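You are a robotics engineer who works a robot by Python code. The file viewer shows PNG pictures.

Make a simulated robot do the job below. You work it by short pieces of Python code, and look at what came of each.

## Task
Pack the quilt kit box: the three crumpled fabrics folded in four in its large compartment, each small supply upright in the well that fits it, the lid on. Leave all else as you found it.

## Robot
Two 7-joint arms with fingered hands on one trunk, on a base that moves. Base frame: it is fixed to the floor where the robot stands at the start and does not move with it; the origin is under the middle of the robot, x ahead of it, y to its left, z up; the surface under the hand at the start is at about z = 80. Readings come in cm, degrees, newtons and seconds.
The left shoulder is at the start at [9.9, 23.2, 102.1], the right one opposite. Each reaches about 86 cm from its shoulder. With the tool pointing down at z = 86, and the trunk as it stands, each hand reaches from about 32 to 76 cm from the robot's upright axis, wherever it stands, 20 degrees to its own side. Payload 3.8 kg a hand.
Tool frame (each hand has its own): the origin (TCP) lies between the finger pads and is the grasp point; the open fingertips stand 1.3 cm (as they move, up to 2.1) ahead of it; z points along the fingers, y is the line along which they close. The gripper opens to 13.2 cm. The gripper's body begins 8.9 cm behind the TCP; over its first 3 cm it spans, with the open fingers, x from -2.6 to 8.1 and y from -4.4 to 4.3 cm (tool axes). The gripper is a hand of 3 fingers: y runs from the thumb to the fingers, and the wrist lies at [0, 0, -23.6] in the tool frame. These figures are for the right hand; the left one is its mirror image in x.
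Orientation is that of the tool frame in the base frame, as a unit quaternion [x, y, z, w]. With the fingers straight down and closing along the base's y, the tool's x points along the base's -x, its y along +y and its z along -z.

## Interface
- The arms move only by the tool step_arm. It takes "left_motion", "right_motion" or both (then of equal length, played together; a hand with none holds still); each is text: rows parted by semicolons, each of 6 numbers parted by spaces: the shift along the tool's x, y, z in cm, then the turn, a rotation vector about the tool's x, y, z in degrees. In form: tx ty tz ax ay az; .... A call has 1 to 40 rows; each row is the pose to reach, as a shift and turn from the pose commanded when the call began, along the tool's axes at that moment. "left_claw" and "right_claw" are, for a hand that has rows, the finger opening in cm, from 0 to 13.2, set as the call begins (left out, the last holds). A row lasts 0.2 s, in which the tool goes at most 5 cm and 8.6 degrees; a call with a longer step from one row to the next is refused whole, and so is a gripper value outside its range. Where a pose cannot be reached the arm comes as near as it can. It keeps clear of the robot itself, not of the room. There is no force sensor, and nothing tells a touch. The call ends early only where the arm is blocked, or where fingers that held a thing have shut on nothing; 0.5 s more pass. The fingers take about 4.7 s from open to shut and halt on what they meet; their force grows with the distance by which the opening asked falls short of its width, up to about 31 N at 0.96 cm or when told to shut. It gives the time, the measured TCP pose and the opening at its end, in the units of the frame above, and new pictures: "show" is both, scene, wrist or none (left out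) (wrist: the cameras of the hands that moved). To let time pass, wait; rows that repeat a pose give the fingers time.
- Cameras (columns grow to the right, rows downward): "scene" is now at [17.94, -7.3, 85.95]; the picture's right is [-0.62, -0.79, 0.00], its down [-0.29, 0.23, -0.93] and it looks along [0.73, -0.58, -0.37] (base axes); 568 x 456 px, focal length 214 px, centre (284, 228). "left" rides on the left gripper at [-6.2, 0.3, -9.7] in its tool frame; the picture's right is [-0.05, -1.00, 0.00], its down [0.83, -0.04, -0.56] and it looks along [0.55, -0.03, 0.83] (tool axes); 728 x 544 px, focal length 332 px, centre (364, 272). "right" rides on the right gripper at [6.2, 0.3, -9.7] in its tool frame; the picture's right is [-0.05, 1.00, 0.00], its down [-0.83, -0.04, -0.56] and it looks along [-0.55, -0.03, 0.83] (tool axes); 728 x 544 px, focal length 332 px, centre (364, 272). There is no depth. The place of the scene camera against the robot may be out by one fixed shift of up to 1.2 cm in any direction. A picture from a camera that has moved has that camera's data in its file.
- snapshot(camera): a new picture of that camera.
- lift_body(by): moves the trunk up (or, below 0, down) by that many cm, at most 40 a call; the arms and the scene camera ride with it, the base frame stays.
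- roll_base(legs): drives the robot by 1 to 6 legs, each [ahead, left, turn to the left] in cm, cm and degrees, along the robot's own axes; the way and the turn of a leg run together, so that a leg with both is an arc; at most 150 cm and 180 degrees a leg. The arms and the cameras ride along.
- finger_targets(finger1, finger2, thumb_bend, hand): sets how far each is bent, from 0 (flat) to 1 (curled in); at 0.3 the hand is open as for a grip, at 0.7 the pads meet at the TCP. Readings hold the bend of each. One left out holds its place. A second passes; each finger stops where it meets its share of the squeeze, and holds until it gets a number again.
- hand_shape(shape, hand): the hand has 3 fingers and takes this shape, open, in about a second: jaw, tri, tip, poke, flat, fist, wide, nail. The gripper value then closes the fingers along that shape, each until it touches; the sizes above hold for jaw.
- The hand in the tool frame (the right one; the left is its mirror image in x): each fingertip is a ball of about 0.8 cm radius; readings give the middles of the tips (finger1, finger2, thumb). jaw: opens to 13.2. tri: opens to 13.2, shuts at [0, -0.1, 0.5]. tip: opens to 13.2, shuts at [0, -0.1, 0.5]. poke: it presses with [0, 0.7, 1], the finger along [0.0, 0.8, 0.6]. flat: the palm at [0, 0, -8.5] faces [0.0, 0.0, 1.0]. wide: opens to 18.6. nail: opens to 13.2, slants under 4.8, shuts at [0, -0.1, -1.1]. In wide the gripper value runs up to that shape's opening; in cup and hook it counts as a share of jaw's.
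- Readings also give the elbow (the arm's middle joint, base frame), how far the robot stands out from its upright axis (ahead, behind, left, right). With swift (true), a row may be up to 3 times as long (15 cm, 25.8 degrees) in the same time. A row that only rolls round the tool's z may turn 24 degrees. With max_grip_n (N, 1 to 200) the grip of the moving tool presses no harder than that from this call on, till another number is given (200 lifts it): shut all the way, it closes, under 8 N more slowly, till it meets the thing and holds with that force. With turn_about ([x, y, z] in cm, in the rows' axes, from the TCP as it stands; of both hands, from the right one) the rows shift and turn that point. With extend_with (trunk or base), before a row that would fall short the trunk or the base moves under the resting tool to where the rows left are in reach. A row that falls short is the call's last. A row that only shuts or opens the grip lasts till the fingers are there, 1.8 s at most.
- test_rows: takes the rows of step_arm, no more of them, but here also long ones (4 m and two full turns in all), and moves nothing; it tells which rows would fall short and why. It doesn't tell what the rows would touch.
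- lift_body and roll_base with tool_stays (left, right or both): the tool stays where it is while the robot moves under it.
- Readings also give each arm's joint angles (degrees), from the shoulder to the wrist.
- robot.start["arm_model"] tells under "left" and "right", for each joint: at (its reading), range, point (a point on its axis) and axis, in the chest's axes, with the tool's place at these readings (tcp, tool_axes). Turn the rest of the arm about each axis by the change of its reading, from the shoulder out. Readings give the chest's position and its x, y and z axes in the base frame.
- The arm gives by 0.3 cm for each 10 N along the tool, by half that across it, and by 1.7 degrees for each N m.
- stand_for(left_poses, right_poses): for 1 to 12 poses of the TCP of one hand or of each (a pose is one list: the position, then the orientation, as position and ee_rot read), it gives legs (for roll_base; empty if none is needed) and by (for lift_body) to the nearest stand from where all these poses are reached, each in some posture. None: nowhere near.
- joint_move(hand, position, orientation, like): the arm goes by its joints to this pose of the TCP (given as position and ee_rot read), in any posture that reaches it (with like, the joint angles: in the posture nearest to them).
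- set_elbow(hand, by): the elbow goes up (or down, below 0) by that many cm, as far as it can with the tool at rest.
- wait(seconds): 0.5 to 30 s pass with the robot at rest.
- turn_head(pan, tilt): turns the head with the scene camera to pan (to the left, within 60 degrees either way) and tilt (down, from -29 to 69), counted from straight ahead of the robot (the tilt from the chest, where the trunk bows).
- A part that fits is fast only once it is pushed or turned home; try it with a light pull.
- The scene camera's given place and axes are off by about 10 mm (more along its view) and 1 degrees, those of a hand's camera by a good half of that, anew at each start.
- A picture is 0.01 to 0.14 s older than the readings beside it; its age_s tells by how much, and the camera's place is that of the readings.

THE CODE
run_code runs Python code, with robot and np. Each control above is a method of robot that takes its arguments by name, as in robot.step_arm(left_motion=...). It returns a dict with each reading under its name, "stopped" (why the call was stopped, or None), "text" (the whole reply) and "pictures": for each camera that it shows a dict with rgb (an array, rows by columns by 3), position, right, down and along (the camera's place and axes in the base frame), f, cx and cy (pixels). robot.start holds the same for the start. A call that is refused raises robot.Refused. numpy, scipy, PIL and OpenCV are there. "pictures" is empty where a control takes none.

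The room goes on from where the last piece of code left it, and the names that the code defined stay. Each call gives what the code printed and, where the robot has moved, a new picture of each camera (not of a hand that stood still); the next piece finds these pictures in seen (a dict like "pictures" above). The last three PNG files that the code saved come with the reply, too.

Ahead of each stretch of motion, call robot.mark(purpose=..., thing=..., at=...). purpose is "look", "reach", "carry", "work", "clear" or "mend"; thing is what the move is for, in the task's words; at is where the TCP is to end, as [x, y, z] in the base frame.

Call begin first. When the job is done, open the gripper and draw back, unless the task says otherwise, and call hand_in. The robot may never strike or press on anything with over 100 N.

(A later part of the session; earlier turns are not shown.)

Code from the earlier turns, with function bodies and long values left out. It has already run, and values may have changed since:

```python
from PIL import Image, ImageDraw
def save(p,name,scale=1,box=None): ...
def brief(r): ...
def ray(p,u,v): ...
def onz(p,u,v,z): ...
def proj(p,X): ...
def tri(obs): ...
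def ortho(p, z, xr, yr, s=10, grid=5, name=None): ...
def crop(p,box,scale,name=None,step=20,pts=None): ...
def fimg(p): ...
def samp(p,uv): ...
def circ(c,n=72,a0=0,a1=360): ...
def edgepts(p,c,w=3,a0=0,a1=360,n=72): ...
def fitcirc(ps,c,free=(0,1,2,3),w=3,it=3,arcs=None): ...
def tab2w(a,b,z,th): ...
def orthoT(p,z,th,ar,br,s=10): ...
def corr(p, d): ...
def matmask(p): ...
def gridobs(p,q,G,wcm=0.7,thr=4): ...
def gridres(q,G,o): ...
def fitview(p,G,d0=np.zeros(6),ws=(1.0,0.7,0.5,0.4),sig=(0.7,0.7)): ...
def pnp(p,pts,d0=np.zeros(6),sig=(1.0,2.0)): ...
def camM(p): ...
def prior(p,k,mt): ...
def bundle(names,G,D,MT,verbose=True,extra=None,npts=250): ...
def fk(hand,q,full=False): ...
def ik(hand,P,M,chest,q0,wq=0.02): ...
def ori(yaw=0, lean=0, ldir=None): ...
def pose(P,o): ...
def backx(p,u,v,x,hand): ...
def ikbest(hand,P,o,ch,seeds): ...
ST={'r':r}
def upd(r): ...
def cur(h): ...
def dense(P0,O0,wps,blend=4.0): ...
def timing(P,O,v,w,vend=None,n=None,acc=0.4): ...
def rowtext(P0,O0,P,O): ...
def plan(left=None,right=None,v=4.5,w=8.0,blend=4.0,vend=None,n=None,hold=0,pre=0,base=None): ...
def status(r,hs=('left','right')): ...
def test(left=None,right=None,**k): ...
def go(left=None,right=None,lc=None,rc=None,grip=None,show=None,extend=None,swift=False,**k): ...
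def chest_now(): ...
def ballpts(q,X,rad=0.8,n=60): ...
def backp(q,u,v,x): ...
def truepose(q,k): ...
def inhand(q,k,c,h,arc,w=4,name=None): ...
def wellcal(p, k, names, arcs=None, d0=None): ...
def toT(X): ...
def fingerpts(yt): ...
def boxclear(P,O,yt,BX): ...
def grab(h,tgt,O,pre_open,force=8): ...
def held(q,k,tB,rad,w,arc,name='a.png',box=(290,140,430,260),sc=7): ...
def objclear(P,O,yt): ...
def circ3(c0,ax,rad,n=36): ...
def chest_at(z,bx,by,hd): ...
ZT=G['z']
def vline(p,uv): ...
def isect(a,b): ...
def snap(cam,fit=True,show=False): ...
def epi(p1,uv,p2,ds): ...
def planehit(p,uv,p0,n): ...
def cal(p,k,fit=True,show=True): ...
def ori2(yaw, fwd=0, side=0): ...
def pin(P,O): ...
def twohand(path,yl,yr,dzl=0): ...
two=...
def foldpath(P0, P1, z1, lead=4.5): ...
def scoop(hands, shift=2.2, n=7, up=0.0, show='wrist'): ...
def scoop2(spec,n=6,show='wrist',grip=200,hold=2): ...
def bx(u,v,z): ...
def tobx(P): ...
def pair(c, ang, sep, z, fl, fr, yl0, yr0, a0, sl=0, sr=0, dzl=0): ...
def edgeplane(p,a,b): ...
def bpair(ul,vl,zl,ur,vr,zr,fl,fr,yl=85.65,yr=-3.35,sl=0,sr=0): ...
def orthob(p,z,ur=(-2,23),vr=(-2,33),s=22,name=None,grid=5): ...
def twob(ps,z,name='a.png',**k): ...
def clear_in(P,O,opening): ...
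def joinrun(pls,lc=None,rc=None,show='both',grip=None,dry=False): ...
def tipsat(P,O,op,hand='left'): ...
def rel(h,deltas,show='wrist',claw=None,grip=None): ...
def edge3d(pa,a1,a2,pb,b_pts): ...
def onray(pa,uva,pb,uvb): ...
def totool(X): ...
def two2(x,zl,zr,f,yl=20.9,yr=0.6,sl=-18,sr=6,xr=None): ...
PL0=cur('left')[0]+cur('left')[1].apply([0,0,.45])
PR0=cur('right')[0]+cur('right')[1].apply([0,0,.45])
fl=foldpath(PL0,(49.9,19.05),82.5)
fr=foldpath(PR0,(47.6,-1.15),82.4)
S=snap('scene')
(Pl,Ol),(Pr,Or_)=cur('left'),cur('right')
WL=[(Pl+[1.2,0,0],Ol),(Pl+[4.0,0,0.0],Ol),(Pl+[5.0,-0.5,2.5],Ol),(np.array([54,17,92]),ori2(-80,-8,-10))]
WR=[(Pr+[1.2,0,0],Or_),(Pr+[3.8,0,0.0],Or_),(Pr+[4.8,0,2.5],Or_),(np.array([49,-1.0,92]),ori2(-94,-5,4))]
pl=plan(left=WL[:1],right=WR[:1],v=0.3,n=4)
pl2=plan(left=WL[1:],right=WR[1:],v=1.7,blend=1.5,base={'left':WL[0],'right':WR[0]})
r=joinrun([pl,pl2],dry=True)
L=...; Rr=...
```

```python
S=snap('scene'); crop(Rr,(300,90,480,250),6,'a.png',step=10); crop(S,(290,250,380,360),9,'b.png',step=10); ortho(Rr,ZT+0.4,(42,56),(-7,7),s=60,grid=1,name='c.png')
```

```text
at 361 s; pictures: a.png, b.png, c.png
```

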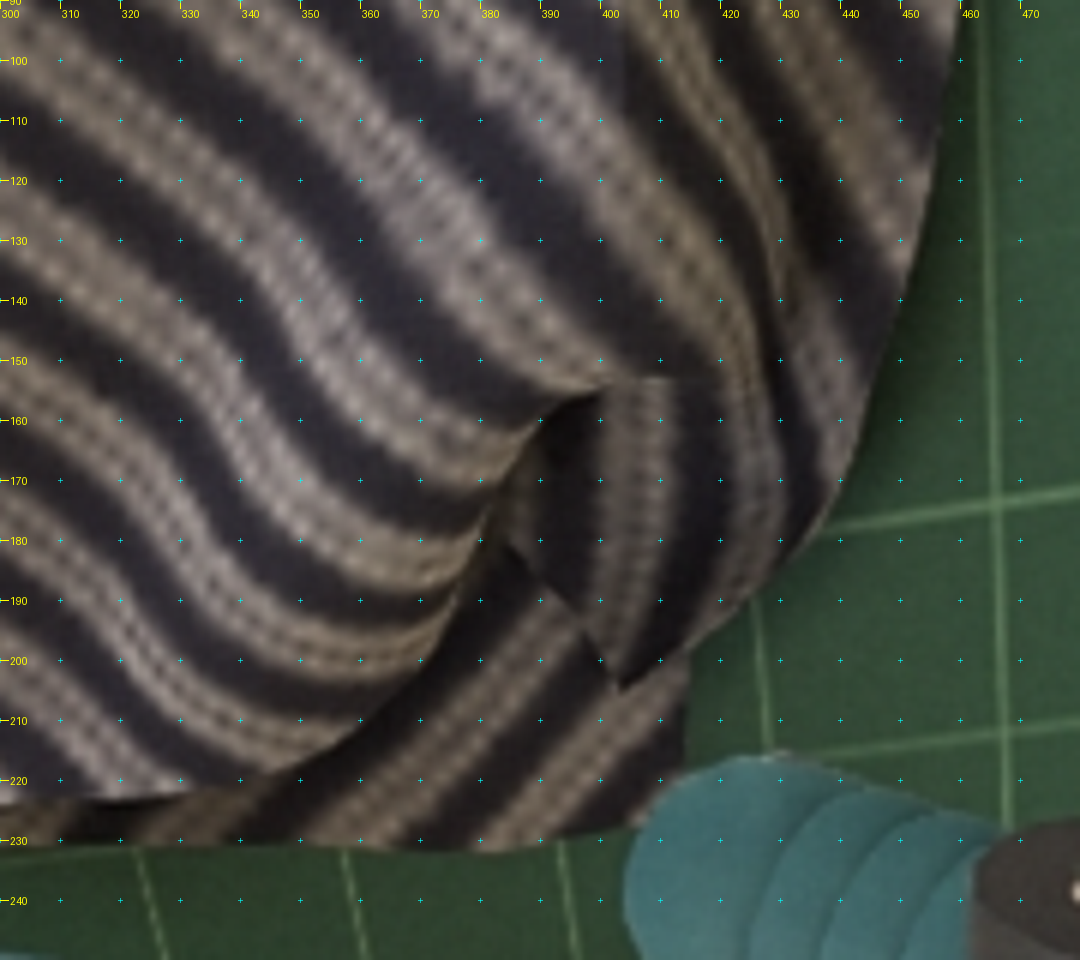

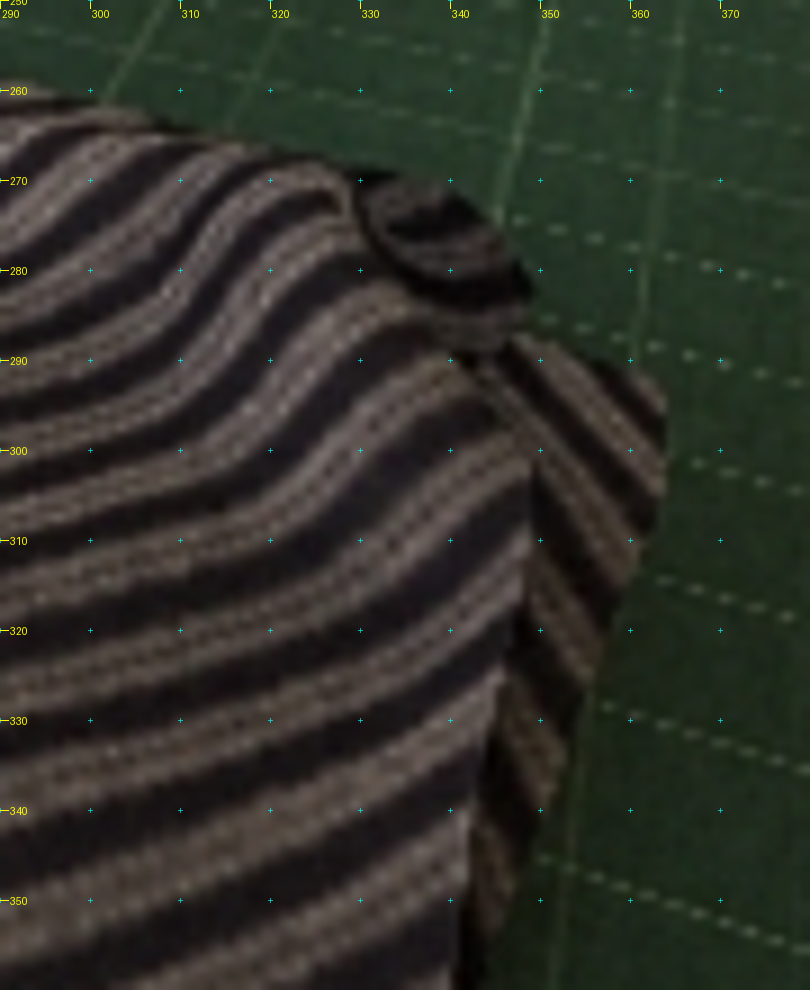

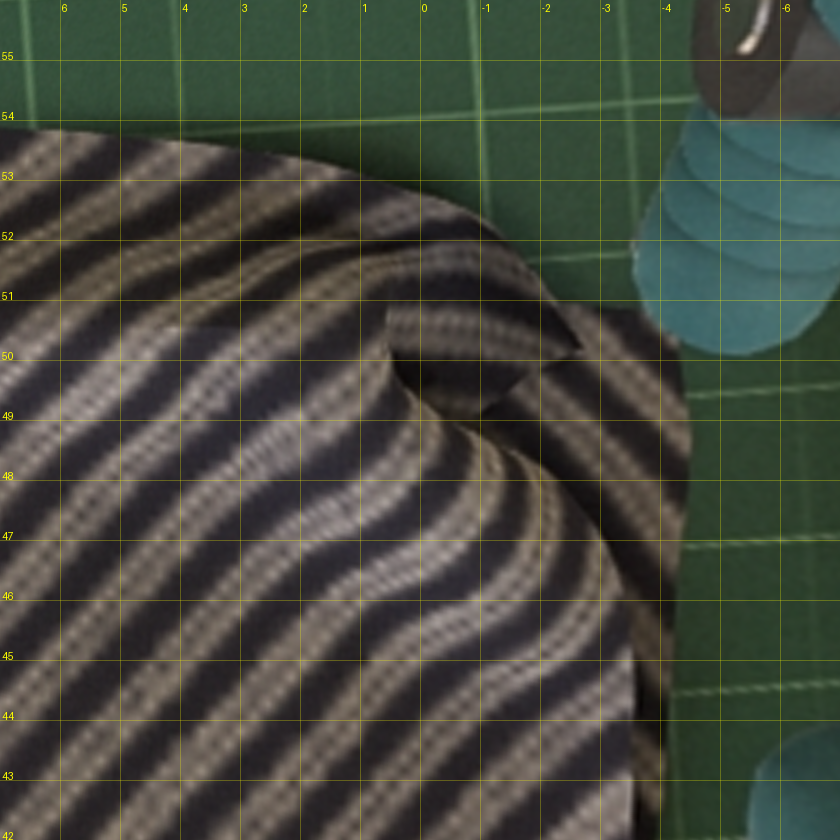

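```python
OG3=ori2(-5,0,2); OE=ori2(-93,0,0)
wl=[([52,7,90],ori2(-42,-3,-3)),([48.6,-1.2,85.0],OG3)]
wr=[([38,-1.3,90],ori2(-93,-2,2)),([32.0,-1.6,85.0],OE)]
r=test(left=wl,right=wr,v=3,w=8)
if 'every row' in r['text']:
    robot.mark(purpose='reach',thing='striped fabric',at=[48.6,-1.2,81.2])
    go(left=wl,right=wr,v=3,w=8,vend=1.2,show='wrist')
    L=snap('left',show=True); Rr=snap('right',show=True)
    def landing(p,k,h,xr,yr,name,z=ZT+0.3,s=55):
        Pq,Oq=truepose(p,k); T=Pq+Oq.apply(np.array(ST['r'][h+'_fingertips'])); print(h,'off',Pq-cur(h)[0],T.round(2).tolist())
        im=ortho(p,z,xr,yr,s=s,grid=1); d=ImageDraw.Draw(im)
        for t in T:
            c=((yr[1]-t[1])*s,(xr[1]-t[0])*s); d.ellipse([c[0]-0.8*s,c[1]-0.8*s,c[0]+0.8*s,c[1]+0.8*s],outline=(255,0,255),width=2); d.ellipse([c[0]-3,c[1]-3,c[0]+3,c[1]+3],fill=(255,0,255))
        im.save(name)
    landing(L,'L','left',(43,56),(-7,6),'a.png'); landing(Rr,'R','right',(26,39),(-7,6),'b.png')
```

```text
12 rows: every row is in reach
left fingertips at the last pose, as now bent (base frame): [[49.9, 0.9, 84.6], [47.5, 1.2, 84.6], [48.3, -3.4, 84.5]]
right fingertips at the last pose, as now bent (base frame): [[34.3, -0.5, 84.6], [34.1, -2.9, 84.6], [29.6, -1.4, 84.7]]
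t 363.3 stopped: None base [2.35, -10.43, 0.3] chest [4.06, -10.59, 114.42]
  left [48.49, -1.18, 84.98] [0.043, 0.999, 0.018, -0.002] open 2.77 q [109.2, 48.2, -97.9, 102.7, -85.6, 69.3, -19.6] elb [38.59, 23.8, 119.88]
  right [31.99, -1.61, 85.03] [0.725, 0.688, -0.001, -0.002] open 2.89 q [114.3, 19.8, -92.5, 109.7, 90.4, -70.0, 116.3] elb [40.5, -28.5, 118.8]
    left rows 11 err [-0.11  0.02 -0.02] deg 0.17
    right rows 11 err [-0.01 -0.01  0.03] deg 0.26
cal L dev [-0.11  0.02  0.13 -0.05 -0.13 -0.21] n 237 res 0.18 
cal R dev [-0.49 -0.51 -0.03  0.    0.11 -0.18] n 109 res 0.17 
left off [ 0.14 -0.05  0.17] [[50.04, 0.87, 84.72], [47.63, 1.06, 84.76], [48.42, -3.47, 84.67]]
right off [ 0.13 -0.14  0.53] [[34.47, -0.7, 85.04], [34.27, -3.07, 85.06], [29.8, -1.63, 85.18]]
at 363 s; pictures: scene, right, left, a.png, b.png
```

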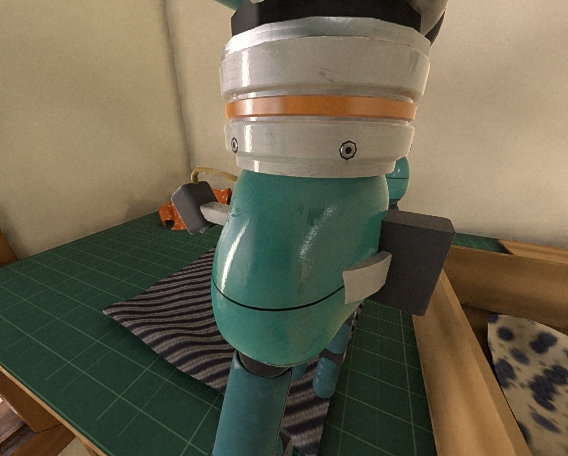

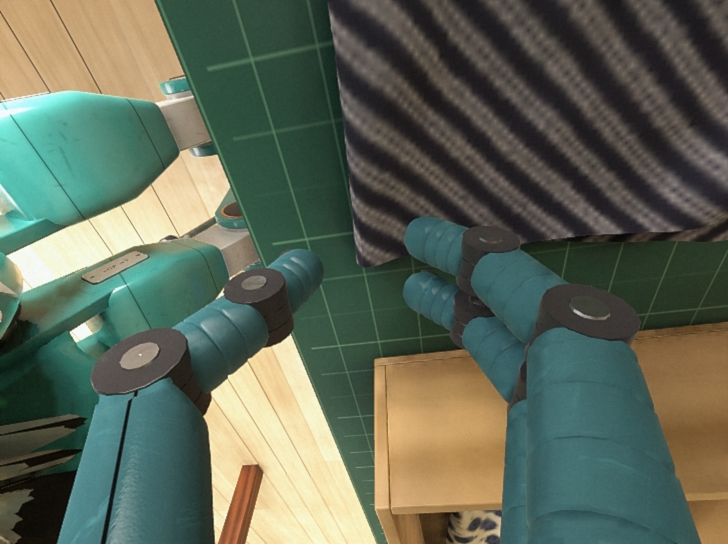

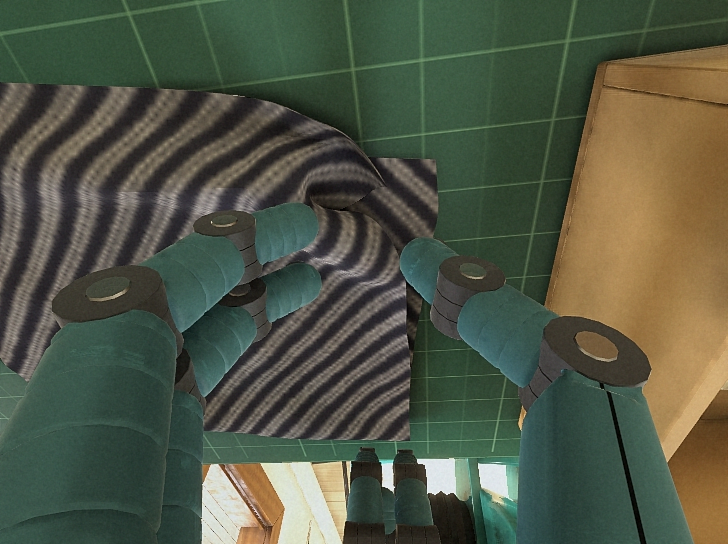

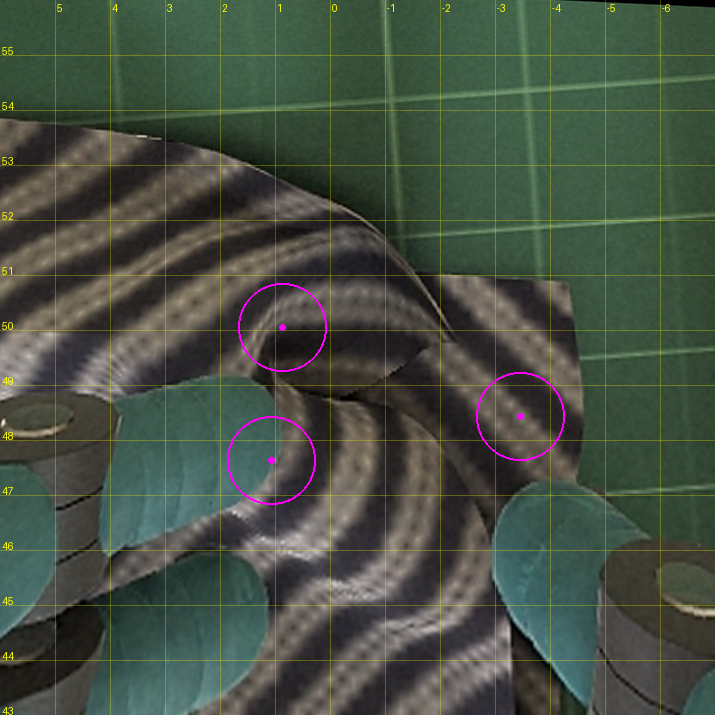

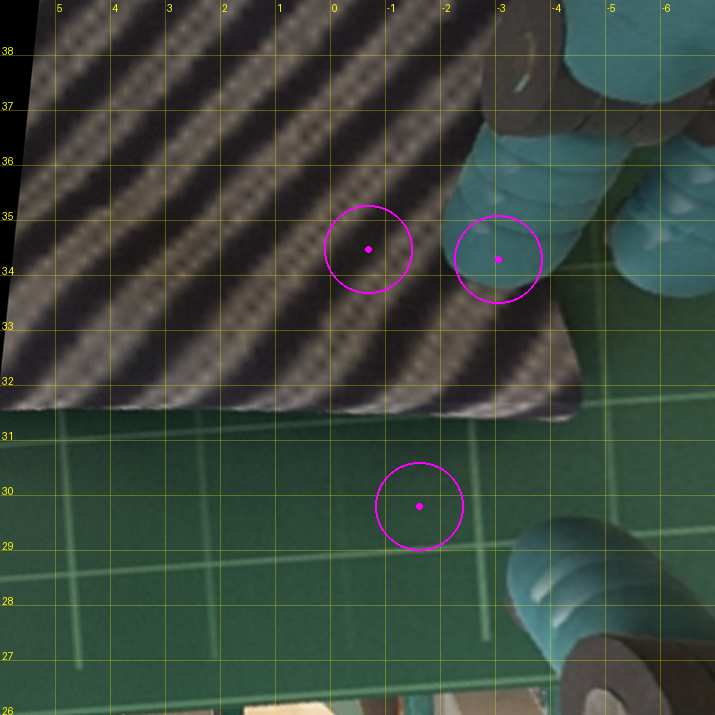

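```python
go(left=[([48.7,-1.3,81.08],OG3)],right=[([32.7,-1.2,81.28],OE)],v=1.8,vend=0.9,show='wrist')
r=scoop2({'left':(1.25,0.0),'right':(0.5,0.08)},n=5)
```

```text
t 364.6 stopped: None base [2.34, -10.43, 0.3] chest [3.93, -10.63, 114.46]
  left [48.67, -1.4, 81.28] [0.044, 0.999, 0.016, -0.001] open 2.77 q [105.5, 45.7, -99.2, 100.1, -89.0, 66.4, -19.6] elb [39.13, 23.19, 117.51]
  right [32.76, -1.11, 81.59] [0.726, 0.688, 0.004, 0.001] open 2.92 q [111.0, 17.4, -95.4, 106.2, 86.2, -68.2, 115.7] elb [40.41, -27.8, 116.41]
    left rows 4 err [-0.03 -0.1   0.2 ] deg 0.17
    right rows 4 err [0.06 0.09 0.31] deg 0.48
t 366.5 stopped: None base [2.34, -10.42, 0.3] chest [3.95, -10.61, 114.43]
  left [48.8, -0.13, 81.35] [0.044, 0.999, 0.017, -0.001] open 0.0 q [105.2, 47.6, -99.3, 100.9, -89.1, 66.4, -20.7] elb [38.68, 24.2, 117.58]
  right [33.26, -1.12, 81.72] [0.726, 0.688, 0.004, 0.0] open 0.0 q [111.0, 17.8, -95.1, 105.5, 86.7, -68.4, 114.5] elb [40.5, -28.0, 116.4]
[[-1.16, 0.44, 0.6], [1.22, 0.63, 0.66], [-0.03, -1.15, 0.47]]
[[1.23, 0.9, 0.6], [-1.28, 1.05, 0.57], [0.04, -0.43, 0.5]]
at 367 s; pictures: scene, right, left
```

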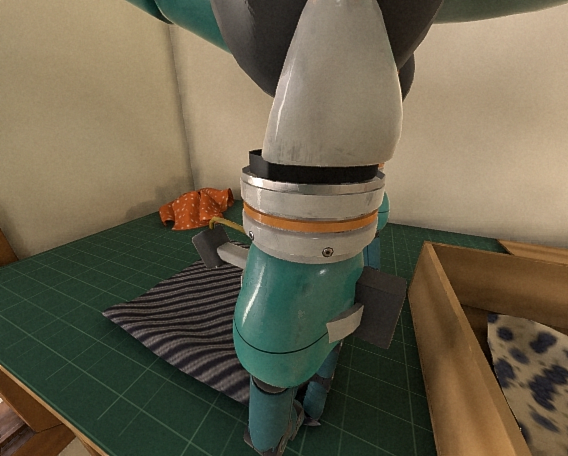

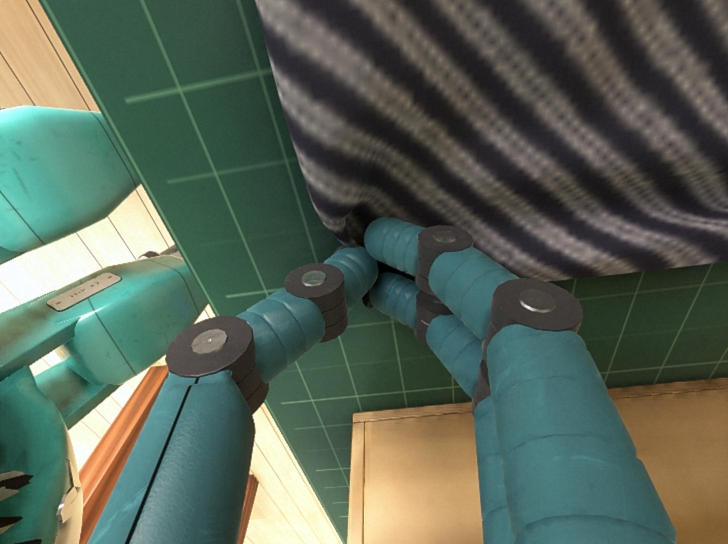

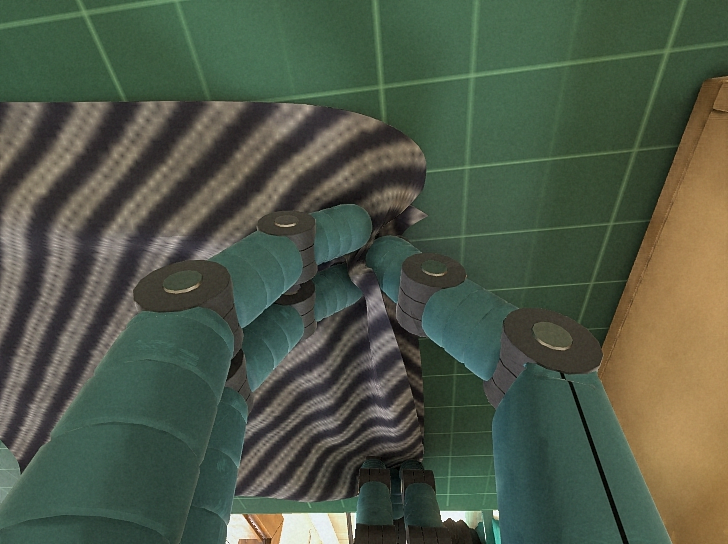

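```python
robot.mark(purpose='carry',thing='striped fabric',at=[49.1,0.2,88])
go(left=[([49.1,0.2,88.0],OG3)],right=[([33.2,-0.9,88.2],OE)],v=2.0,show='wrist')
print(ST['r']['left_fingertips'],ST['r']['right_fingertips']); crop(seen['left'] if False else ST['r']['pictures']['left'],(250,90,520,500),2.6,'b.png',step=0)
```

```text
t 368.2 stopped: None base [2.35, -10.43, 0.3] chest [4.08, -10.58, 114.35]
  left [49.12, 0.31, 87.78] [0.045, 0.999, 0.018, -0.001] open 0.0 q [111.6, 51.7, -96.8, 103.5, -82.7, 71.4, -22.6] elb [37.82, 25.29, 121.49]
  right [33.18, -0.94, 87.9] [0.725, 0.688, -0.004, 0.002] open 0.0 q [117.0, 20.5, -89.7, 107.3, 94.9, -72.7, 113.1] elb [40.28, -28.4, 120.4]
    left rows 5 err [ 0.02  0.11 -0.22] deg 0.17
    right rows 5 err [-0.02 -0.04 -0.3 ] deg 0.51
[[-1.18, 0.42, 0.52], [1.26, 0.43, 0.42], [0.02, -0.82, 0.3]] [[1.22, 0.8, 0.5], [-1.17, 0.53, 0.41], [0.0, -0.25, 0.38]]
at 368 s; pictures: scene, right, left, b.png
```

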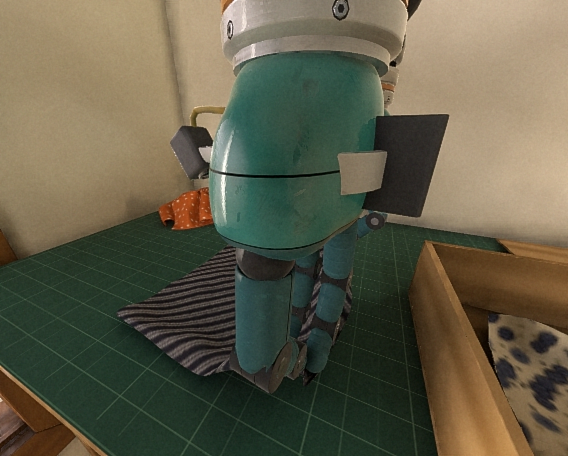

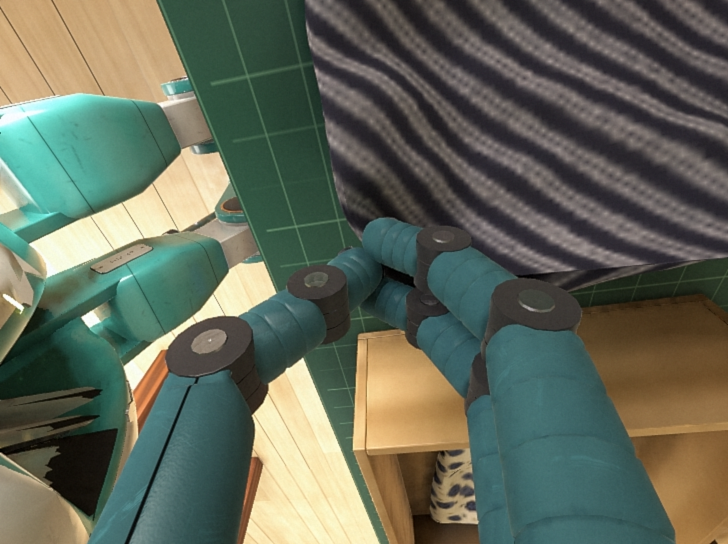

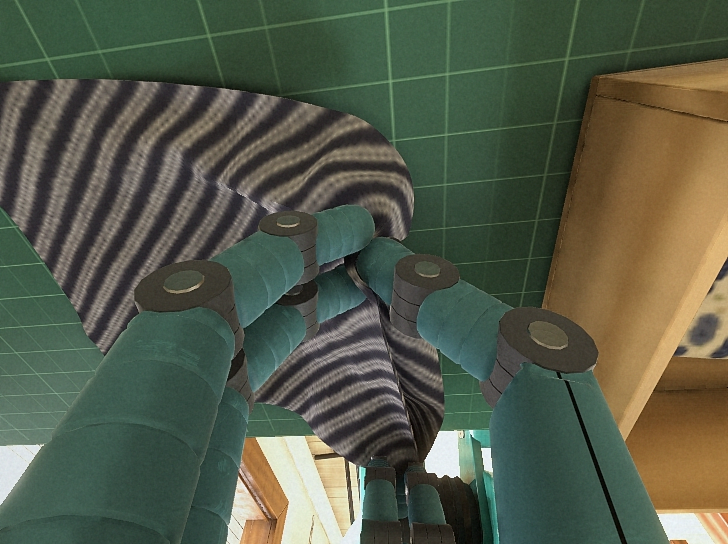

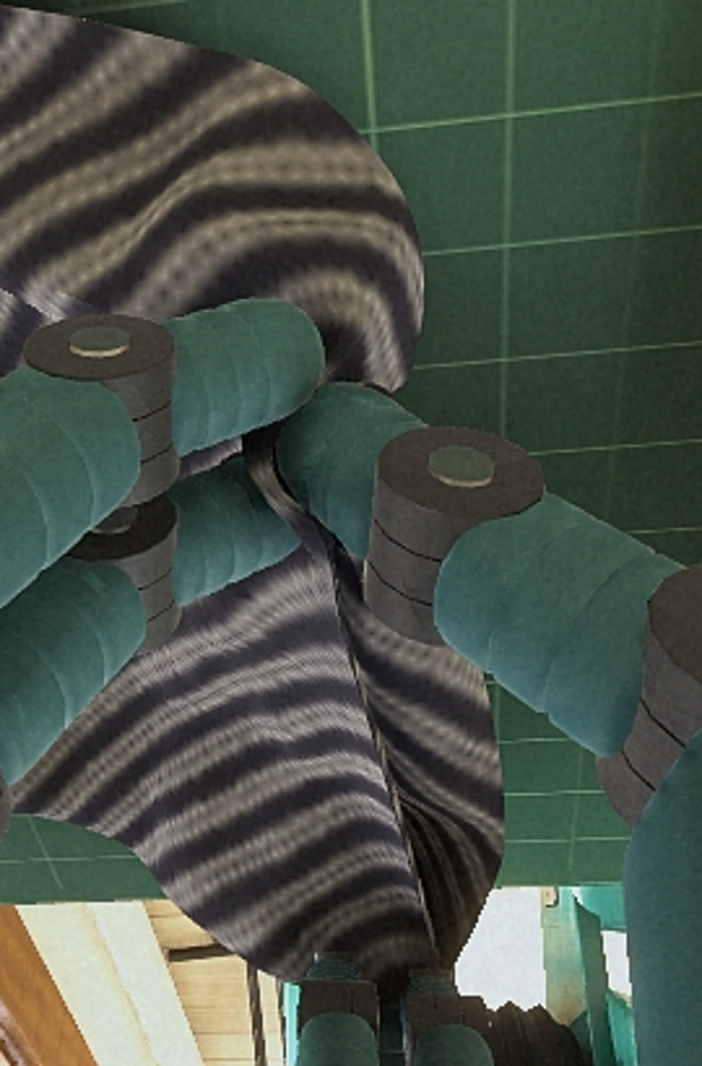

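```python
S=snap('scene'); L=snap('left',fit=False)
pts=[proj(S,cur('left')[0]+[0.15,0,-0.3]),proj(S,[50.7,-3,80.6]),proj(S,[50.7,-1,80.6])]; print(pts, proj(L,[50.7,-2,80.6]))
crop(S,(290,200,400,400),5.5,'a.png',step=10,pts=pts)
```

```text
[array([333.95, 246.31]), array([354.04, 289.48]), array([340.01, 285.18])] [408.95 157.28]
at 368 s; pictures: a.png
```

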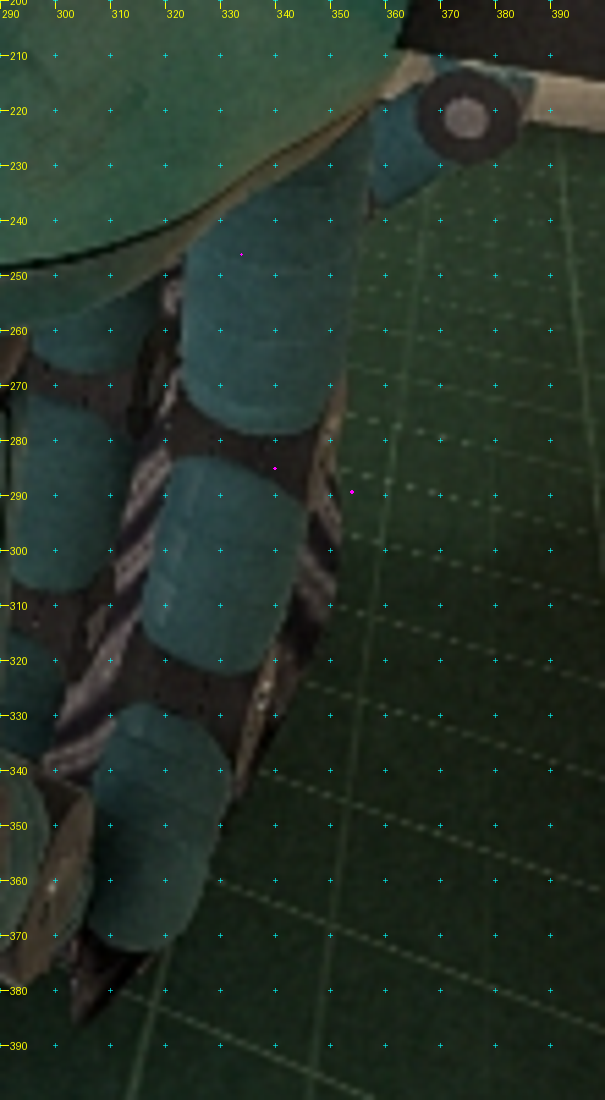

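```python
SEP=16.0
wps=[((41.3,1.0),7,98,3,3),((42.3,0.3),22,110,13,16),((45.3,-6),50,116,22,25),((48.7,-18),80,116,27,28)]
WL,WR=[list(x) for x in zip(*[pair(c,a,SEP,z,fl,fr,-5,-93,4.5) for c,a,z,fl,fr in wps])]
YL,YR=-5+90.15,-93+90.15
for a,b in (bpair(17.0,8.6,114,17.8,24.55,114,27,29,YL,YR),bpair(17.8,8.8,108.5,20.3,24.6,108.5,27,34,YL,YR)): WL.append(a); WR.append(b)
r=test(left=WL,right=WR,v=3.0)
if 'every row' in r['text']:
    robot.mark(purpose='carry',thing='striped fabric',at=[float(x) for x in WL[-1][0]])
    go(left=WL,right=WR,v=3.0,vend=1.0)
    r=upd(robot.turn_head(pan=-25,tilt=25))
    S=snap('scene'); L=snap('left',fit=False); Rr=snap('right',fit=False); save(L,'l.png'); save(Rr,'r.png'); crop(S,(140,150,420,330),4,'a.png',step=20)
    print(ST['r']['left_fingertips'],ST['r']['right_fingertips'])
```

```text
24 rows: every row is in reach
left fingertips at the last pose, as now bent (base frame): [[50.4, -18.5, 108.2], [50.6, -20.9, 108.3], [51.4, -19.6, 109.0]]
right fingertips at the last pose, as now bent (base frame): [[53.6, -34.5, 107.6], [55.6, -34.6, 109.1], [54.6, -35.4, 108.4]]
t 373.4 stopped: None base [2.35, -10.42, 0.3] chest [4.02, -10.55, 114.49]
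  left [50.66, -19.66, 108.87] [0.712, -0.662, 0.172, -0.16] open 0.0 q [142.7, 29.6, -94.5, 92.5, -81.1, 74.6, 95.3] elb [34.3, 9.21, 135.39]
  right [54.44, -35.18, 108.73] [-0.051, 0.955, -0.016, 0.293] open 0.0 q [106.6, 86.3, -66.9, 122.9, 80.5, -79.4, -31.4] elb [25.29, -60.32, 124.82]
    left rows 23 err [-0.02 -0.   -0.03] deg 0.17
    right rows 23 err [ 0.03  0.02 -0.14] deg 0.12
[[-1.18, 0.42, 0.52], [1.26, 0.43, 0.42], [0.01, -0.72, 0.26]] [[1.18, 0.6, 0.5], [-1.17, 0.53, 0.41], [0.06, -0.16, 0.35]]
at 375 s; pictures: scene, right, left, l.png, r.png, a.png
```

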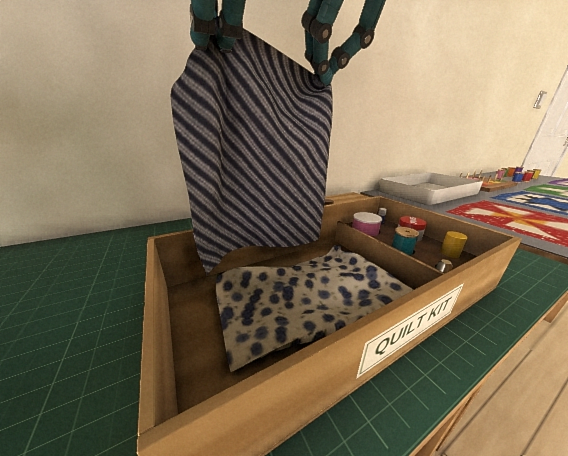

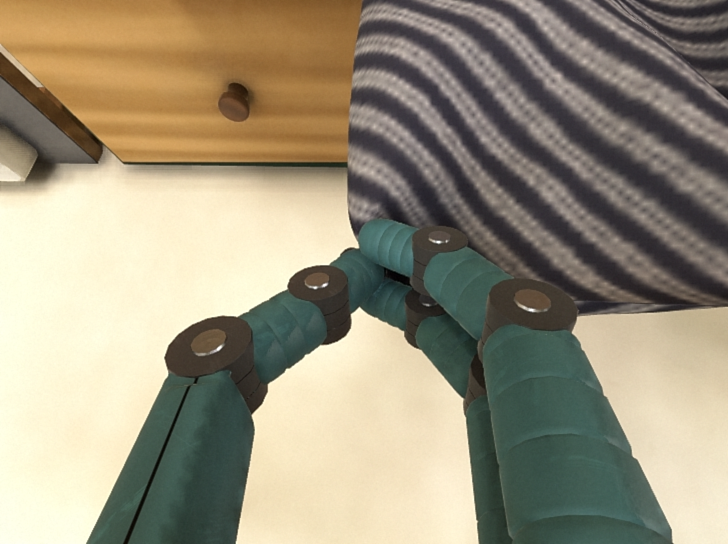

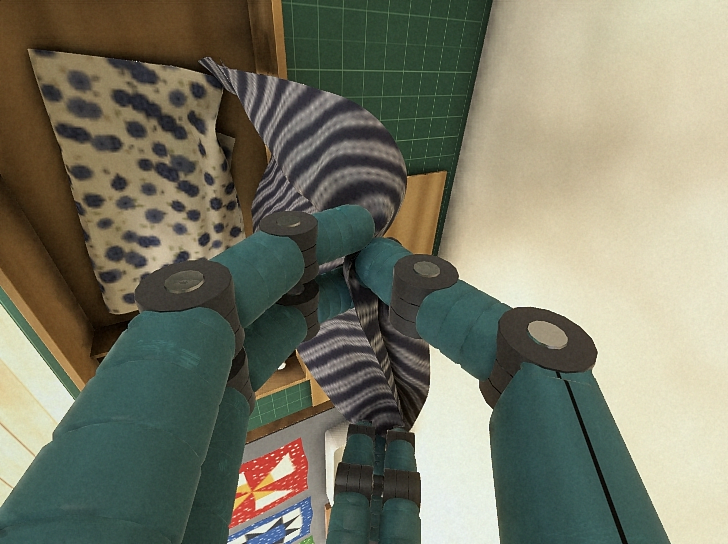

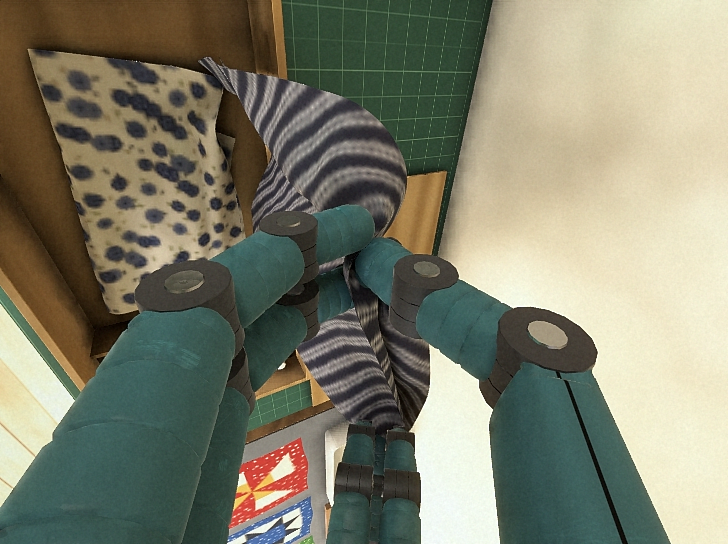

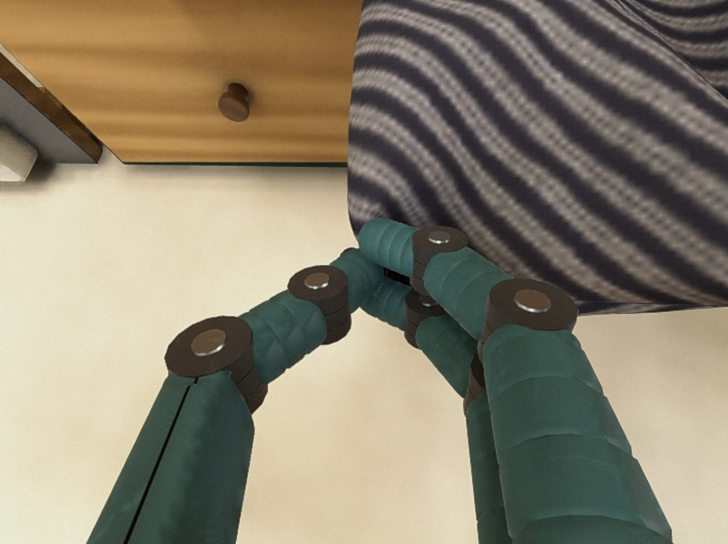

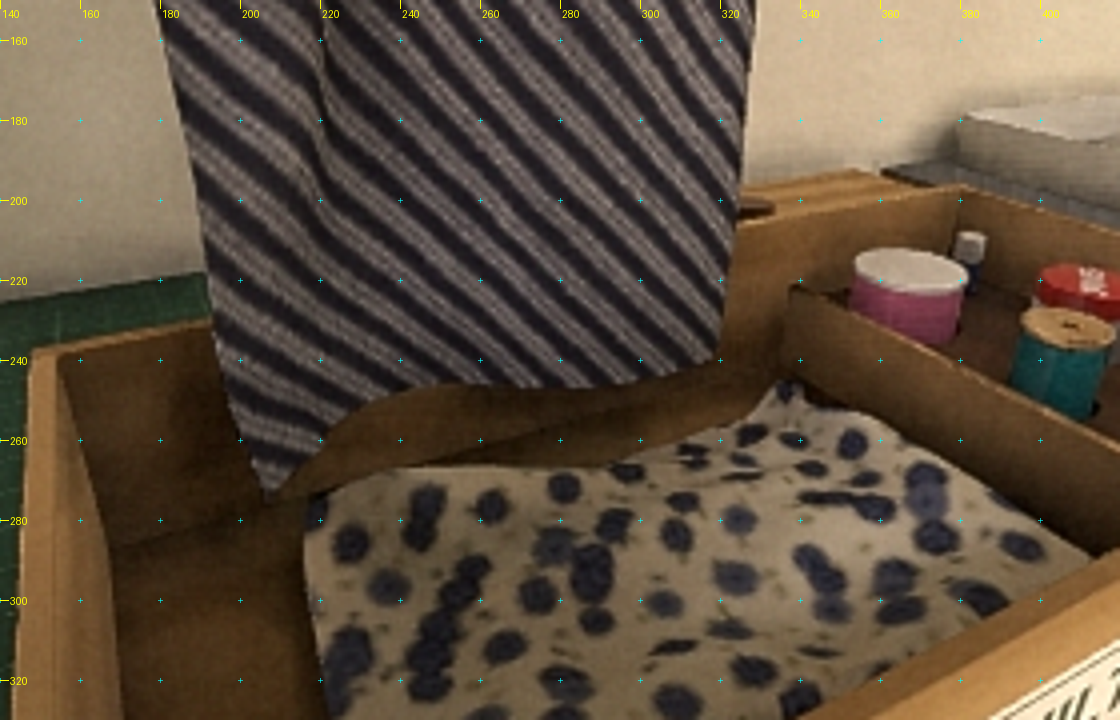

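```python
X,res=tri([(S,207,273),(L,199,61)]); print('left corner',tobx(X),res)
o,n=edgeplane(Rr,(362,2),(348,190))
for uv in [(320,239),(324,200),(329,150)]: print('crease',tobx(planehit(S,uv,o,n)))
for uv in [(222,257),(245,246),(280,247),(305,244),(320,239)]:
    print(uv,[(tobx(onz(S,*uv,z)).round(1).tolist(),proj(L,onz(S,*uv,z)).round().tolist()) for z in (83,84,85,86)])
for a,b in [((230,372),(28,49)),((413,289),(108,313)),((216,274),(222,83))]:
    X,res=tri([(S,*a),(L,*b)]); print('packet',tobx(X),res)
crop(L,(180,40,420,260),4.5,'b.png',step=20)
```

```text
left corner [15.65  4.74 85.37] [array([-1.4,  0.4]), array([0.4, 2.6])]
crease [19.39 25.11 83.46]
crease [19.3  25.08 90.81]
crease [19.24 25.05 98.64]
(222, 257) [([22.2, 8.1, 83.0], [281.0, 105.0]), ([20.6, 7.8, 84.0], [266.0, 103.0]), ([19.0, 7.5, 85.0], [250.0, 102.0]), ([17.4, 7.2, 86.0], [231.0, 101.0])]
(245, 246) [([23.9, 12.5, 83.0], [302.0, 150.0]), ([22.2, 12.0, 84.0], [288.0, 149.0]), ([20.5, 11.4, 85.0], [272.0, 148.0]), ([18.8, 10.9, 86.0], [255.0, 146.0])]
(280, 247) [([20.9, 17.7, 83.0], [278.0, 201.0]), ([19.3, 16.9, 84.0], [265.0, 200.0]), ([17.8, 16.0, 85.0], [250.0, 198.0]), ([16.2, 15.2, 86.0], [234.0, 196.0])]
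(305, 244) [([19.8, 22.1, 83.0], [272.0, 239.0]), ([18.3, 21.1, 84.0], [260.0, 237.0]), ([16.8, 20.0, 85.0], [246.0, 235.0]), ([15.3, 18.9, 86.0], [231.0, 233.0])]
(320, 239) [([20.1, 25.7, 83.0], [278.0, 263.0]), ([18.6, 24.4, 84.0], [267.0, 262.0]), ([17.1, 23.2, 85.0], [254.0, 260.0]), ([15.6, 21.9, 86.0], [239.0, 258.0])]
packet [ 5.06  4.32 81.97] [array([-0.8,  0.4]), array([0.4, 1.1])]
packet [ 2.61 25.96 84.42] [array([ 0.9, -0.4]), array([ 0.4, -1. ])]
packet [17.21  6.19 83.77] [array([ 0.3, -0.1]), array([-0.1, -0.5])]
at 375 s; pictures: b.png
```

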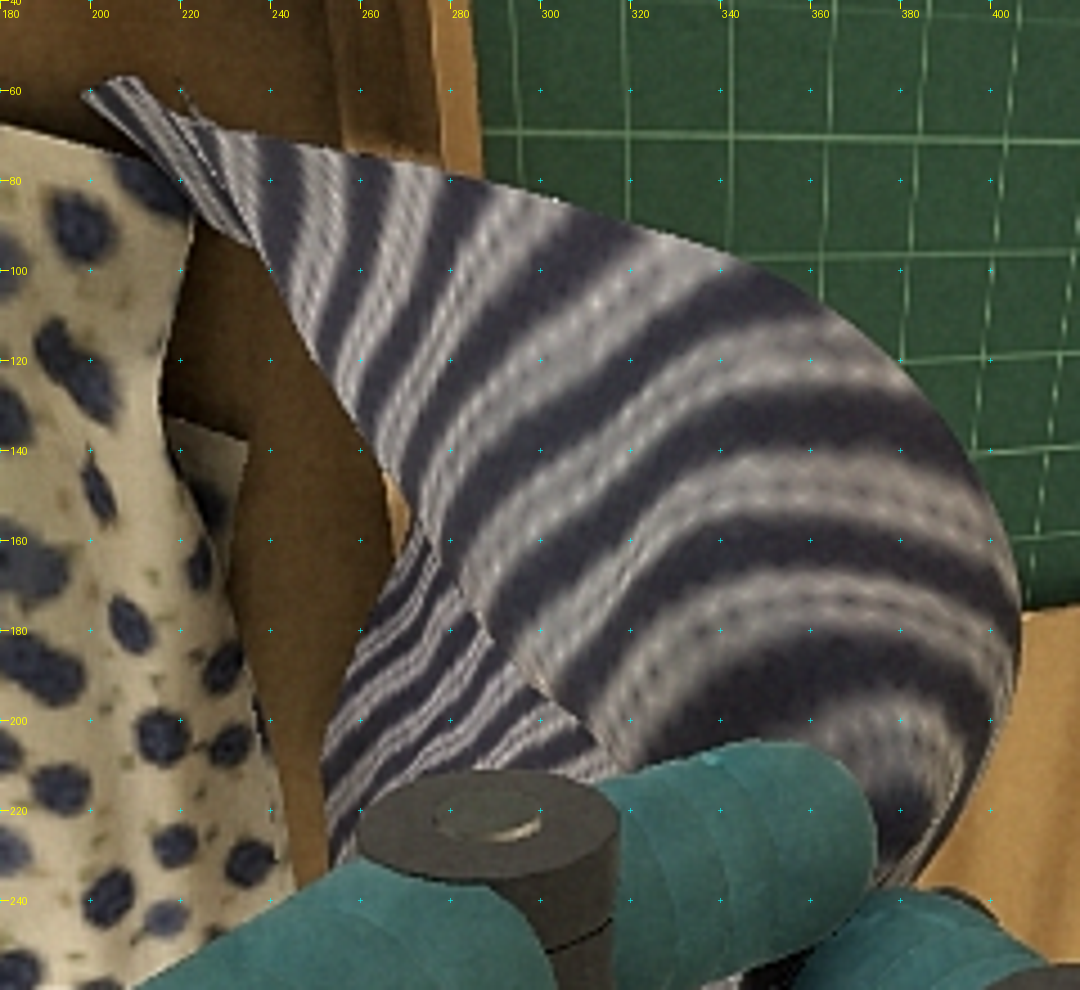

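```python
def bp(ul,zl,ur,zr,fl,fr,vl=8.7,vr=24.6,sl=0,sr=0): return bpair(ul,vl,zl,ur,vr,zr,fl,fr,YL,YR,sl,sr)
wp=[bp(17.3,106.8,19.5,108.0,27,34),bp(14.8,105.5,16.8,106.8,25,30),bp(12,104.0,13.8,105.3,22,25),bp(8.7,101.3,10.2,102.6,18,17),bp(6.0,97.9,7.2,99.2,14,10),bp(4.6,94.4,5.6,95.7,12,6)]
WL,WR=zip(*wp)
r=test(left=list(WL),right=list(WR),v=1.6,blend=2)
if 'every row' in r['text']:
    robot.mark(purpose='work',thing='striped fabric',at=[float(x) for x in WL[-1][0]])
    go(left=list(WL),right=list(WR),v=1.6,blend=2,show='both')
    L=snap('left',fit=False); Rr=snap('right',fit=False); twob([L,Rr],83,s=20)
```

```text
15 rows: every row is in reach
left fingertips at the last pose, as now bent (base frame): [[37.3, -19.5, 94.3], [37.3, -21.9, 94.3], [38.3, -20.7, 94.7]]
right fingertips at the last pose, as now bent (base frame): [[38.7, -35.7, 95.6], [41.1, -35.9, 96.0], [39.9, -36.5, 95.9]]
t 378.5 stopped: None base [2.35, -10.42, 0.3] chest [3.99, -10.56, 114.5]
  left [37.62, -20.66, 94.83] [-0.697, 0.709, -0.073, 0.077] open 0.0 q [134.9, 22.2, -96.2, 107.5, -80.6, 66.7, 108.9] elb [36.6, 6.09, 130.51]
  right [39.93, -36.41, 96.2] [-0.009, 0.999, 0.002, 0.051] open 0.0 q [97.0, 91.6, -72.2, 134.9, 96.0, -80.3, -24.5] elb [22.7, -62.4, 122.8]
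    left rows 15 err [-0.01 -0.03 -0.01] deg 0.38
    right rows 15 err [-0.03 -0.01  0.05] deg 0.42
at 378 s; pictures: scene, right, left, a.png
```

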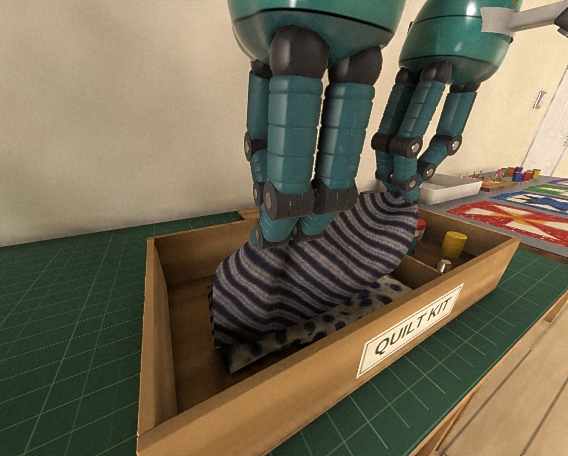

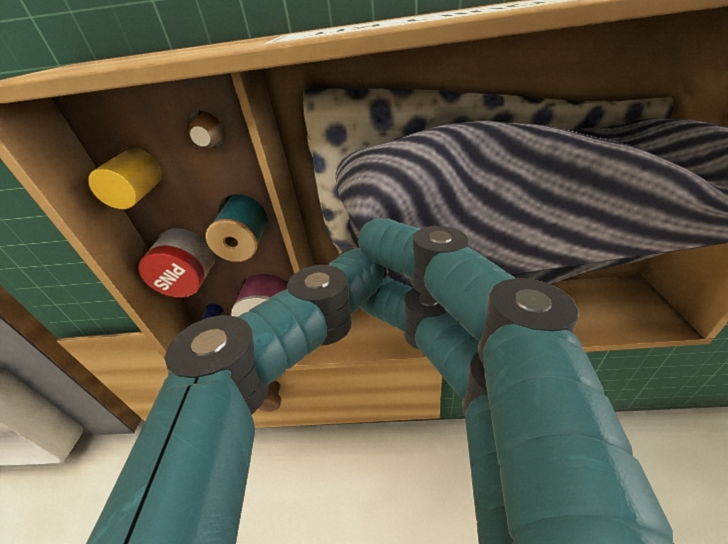

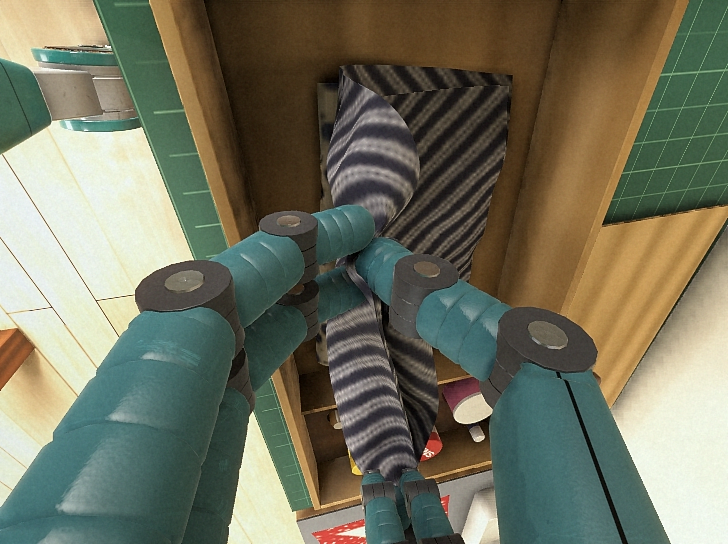

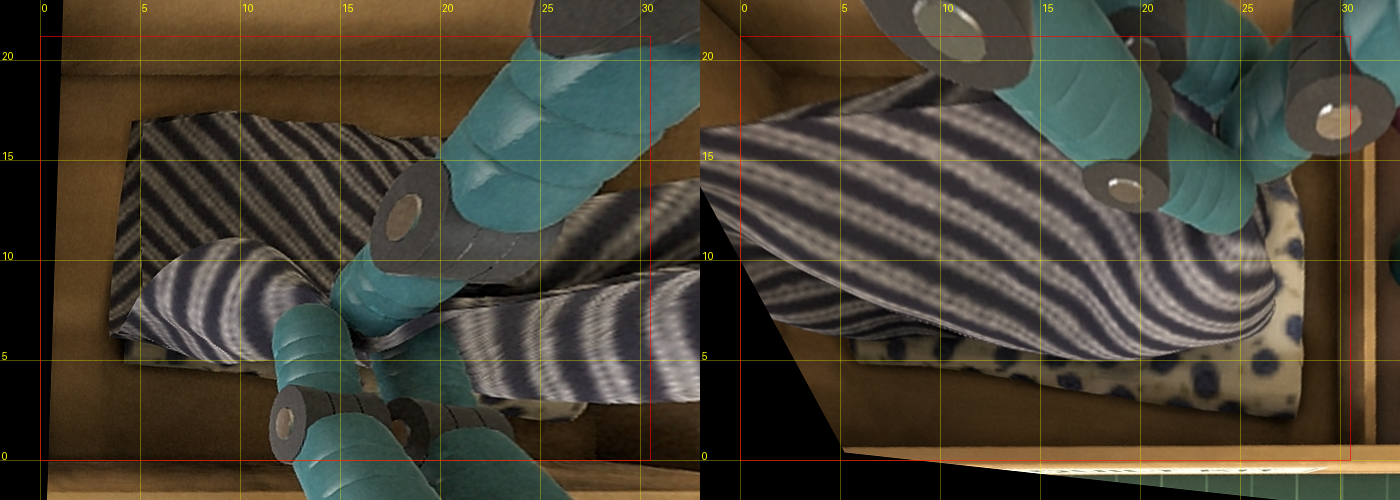

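```python
wp=[bp(5.8,92.2,6.6,93.1,13,8),bp(9.0,89.8,9.7,90.5,14,12,sl=-2,sr=-3),bp(12.3,87.1,12.8,87.7,13,12,sl=-4,sr=-7),bp(13.9,85.0,14.1,85.4,12,11,sl=-5,sr=-9)]
WL,WR=zip(*wp)
r=test(left=list(WL),right=list(WR),v=1.6,blend=2)
if 'every row' in r['text']:
    robot.mark(purpose='work',thing='striped fabric',at=[float(x) for x in WL[-1][0]])
    go(left=list(WL),right=list(WR),v=1.6,blend=2,vend=0.9,show='both')
    L=snap('left',fit=False); Rr=snap('right',fit=False); twob([L,Rr],83.6,s=20)
```

```text
11 rows: every row is in reach
left fingertips at the last pose, as now bent (base frame): [[46.6, -18.7, 84.8], [46.4, -21.1, 84.9], [47.6, -20.0, 85.3]]
right fingertips at the last pose, as now bent (base frame): [[47.3, -35.0, 85.0], [49.6, -35.3, 85.6], [48.4, -35.8, 85.6]]
t 381.0 stopped: None base [2.34, -10.42, 0.3] chest [4.03, -10.57, 114.45]
  left [46.85, -19.89, 85.43] [-0.677, 0.727, -0.105, 0.046] open 0.0 q [122.0, 22.6, -104.8, 95.6, -90.7, 55.1, 95.3] elb [39.7, 8.29, 123.02]
  right [48.43, -35.67, 85.81] [0.017, 0.992, -0.079, 0.098] open 0.0 q [90.8, 72.5, -81.8, 120.4, 72.0, -80.0, -16.0] elb [30.89, -57.59, 116.61]
    left rows 10 err [-0.05 -0.05 -0.01] deg 0.25
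    right rows 10 err [ 0.04 -0.03 -0.03] deg 0.34
at 381 s; pictures: scene, right, left, a.png
```

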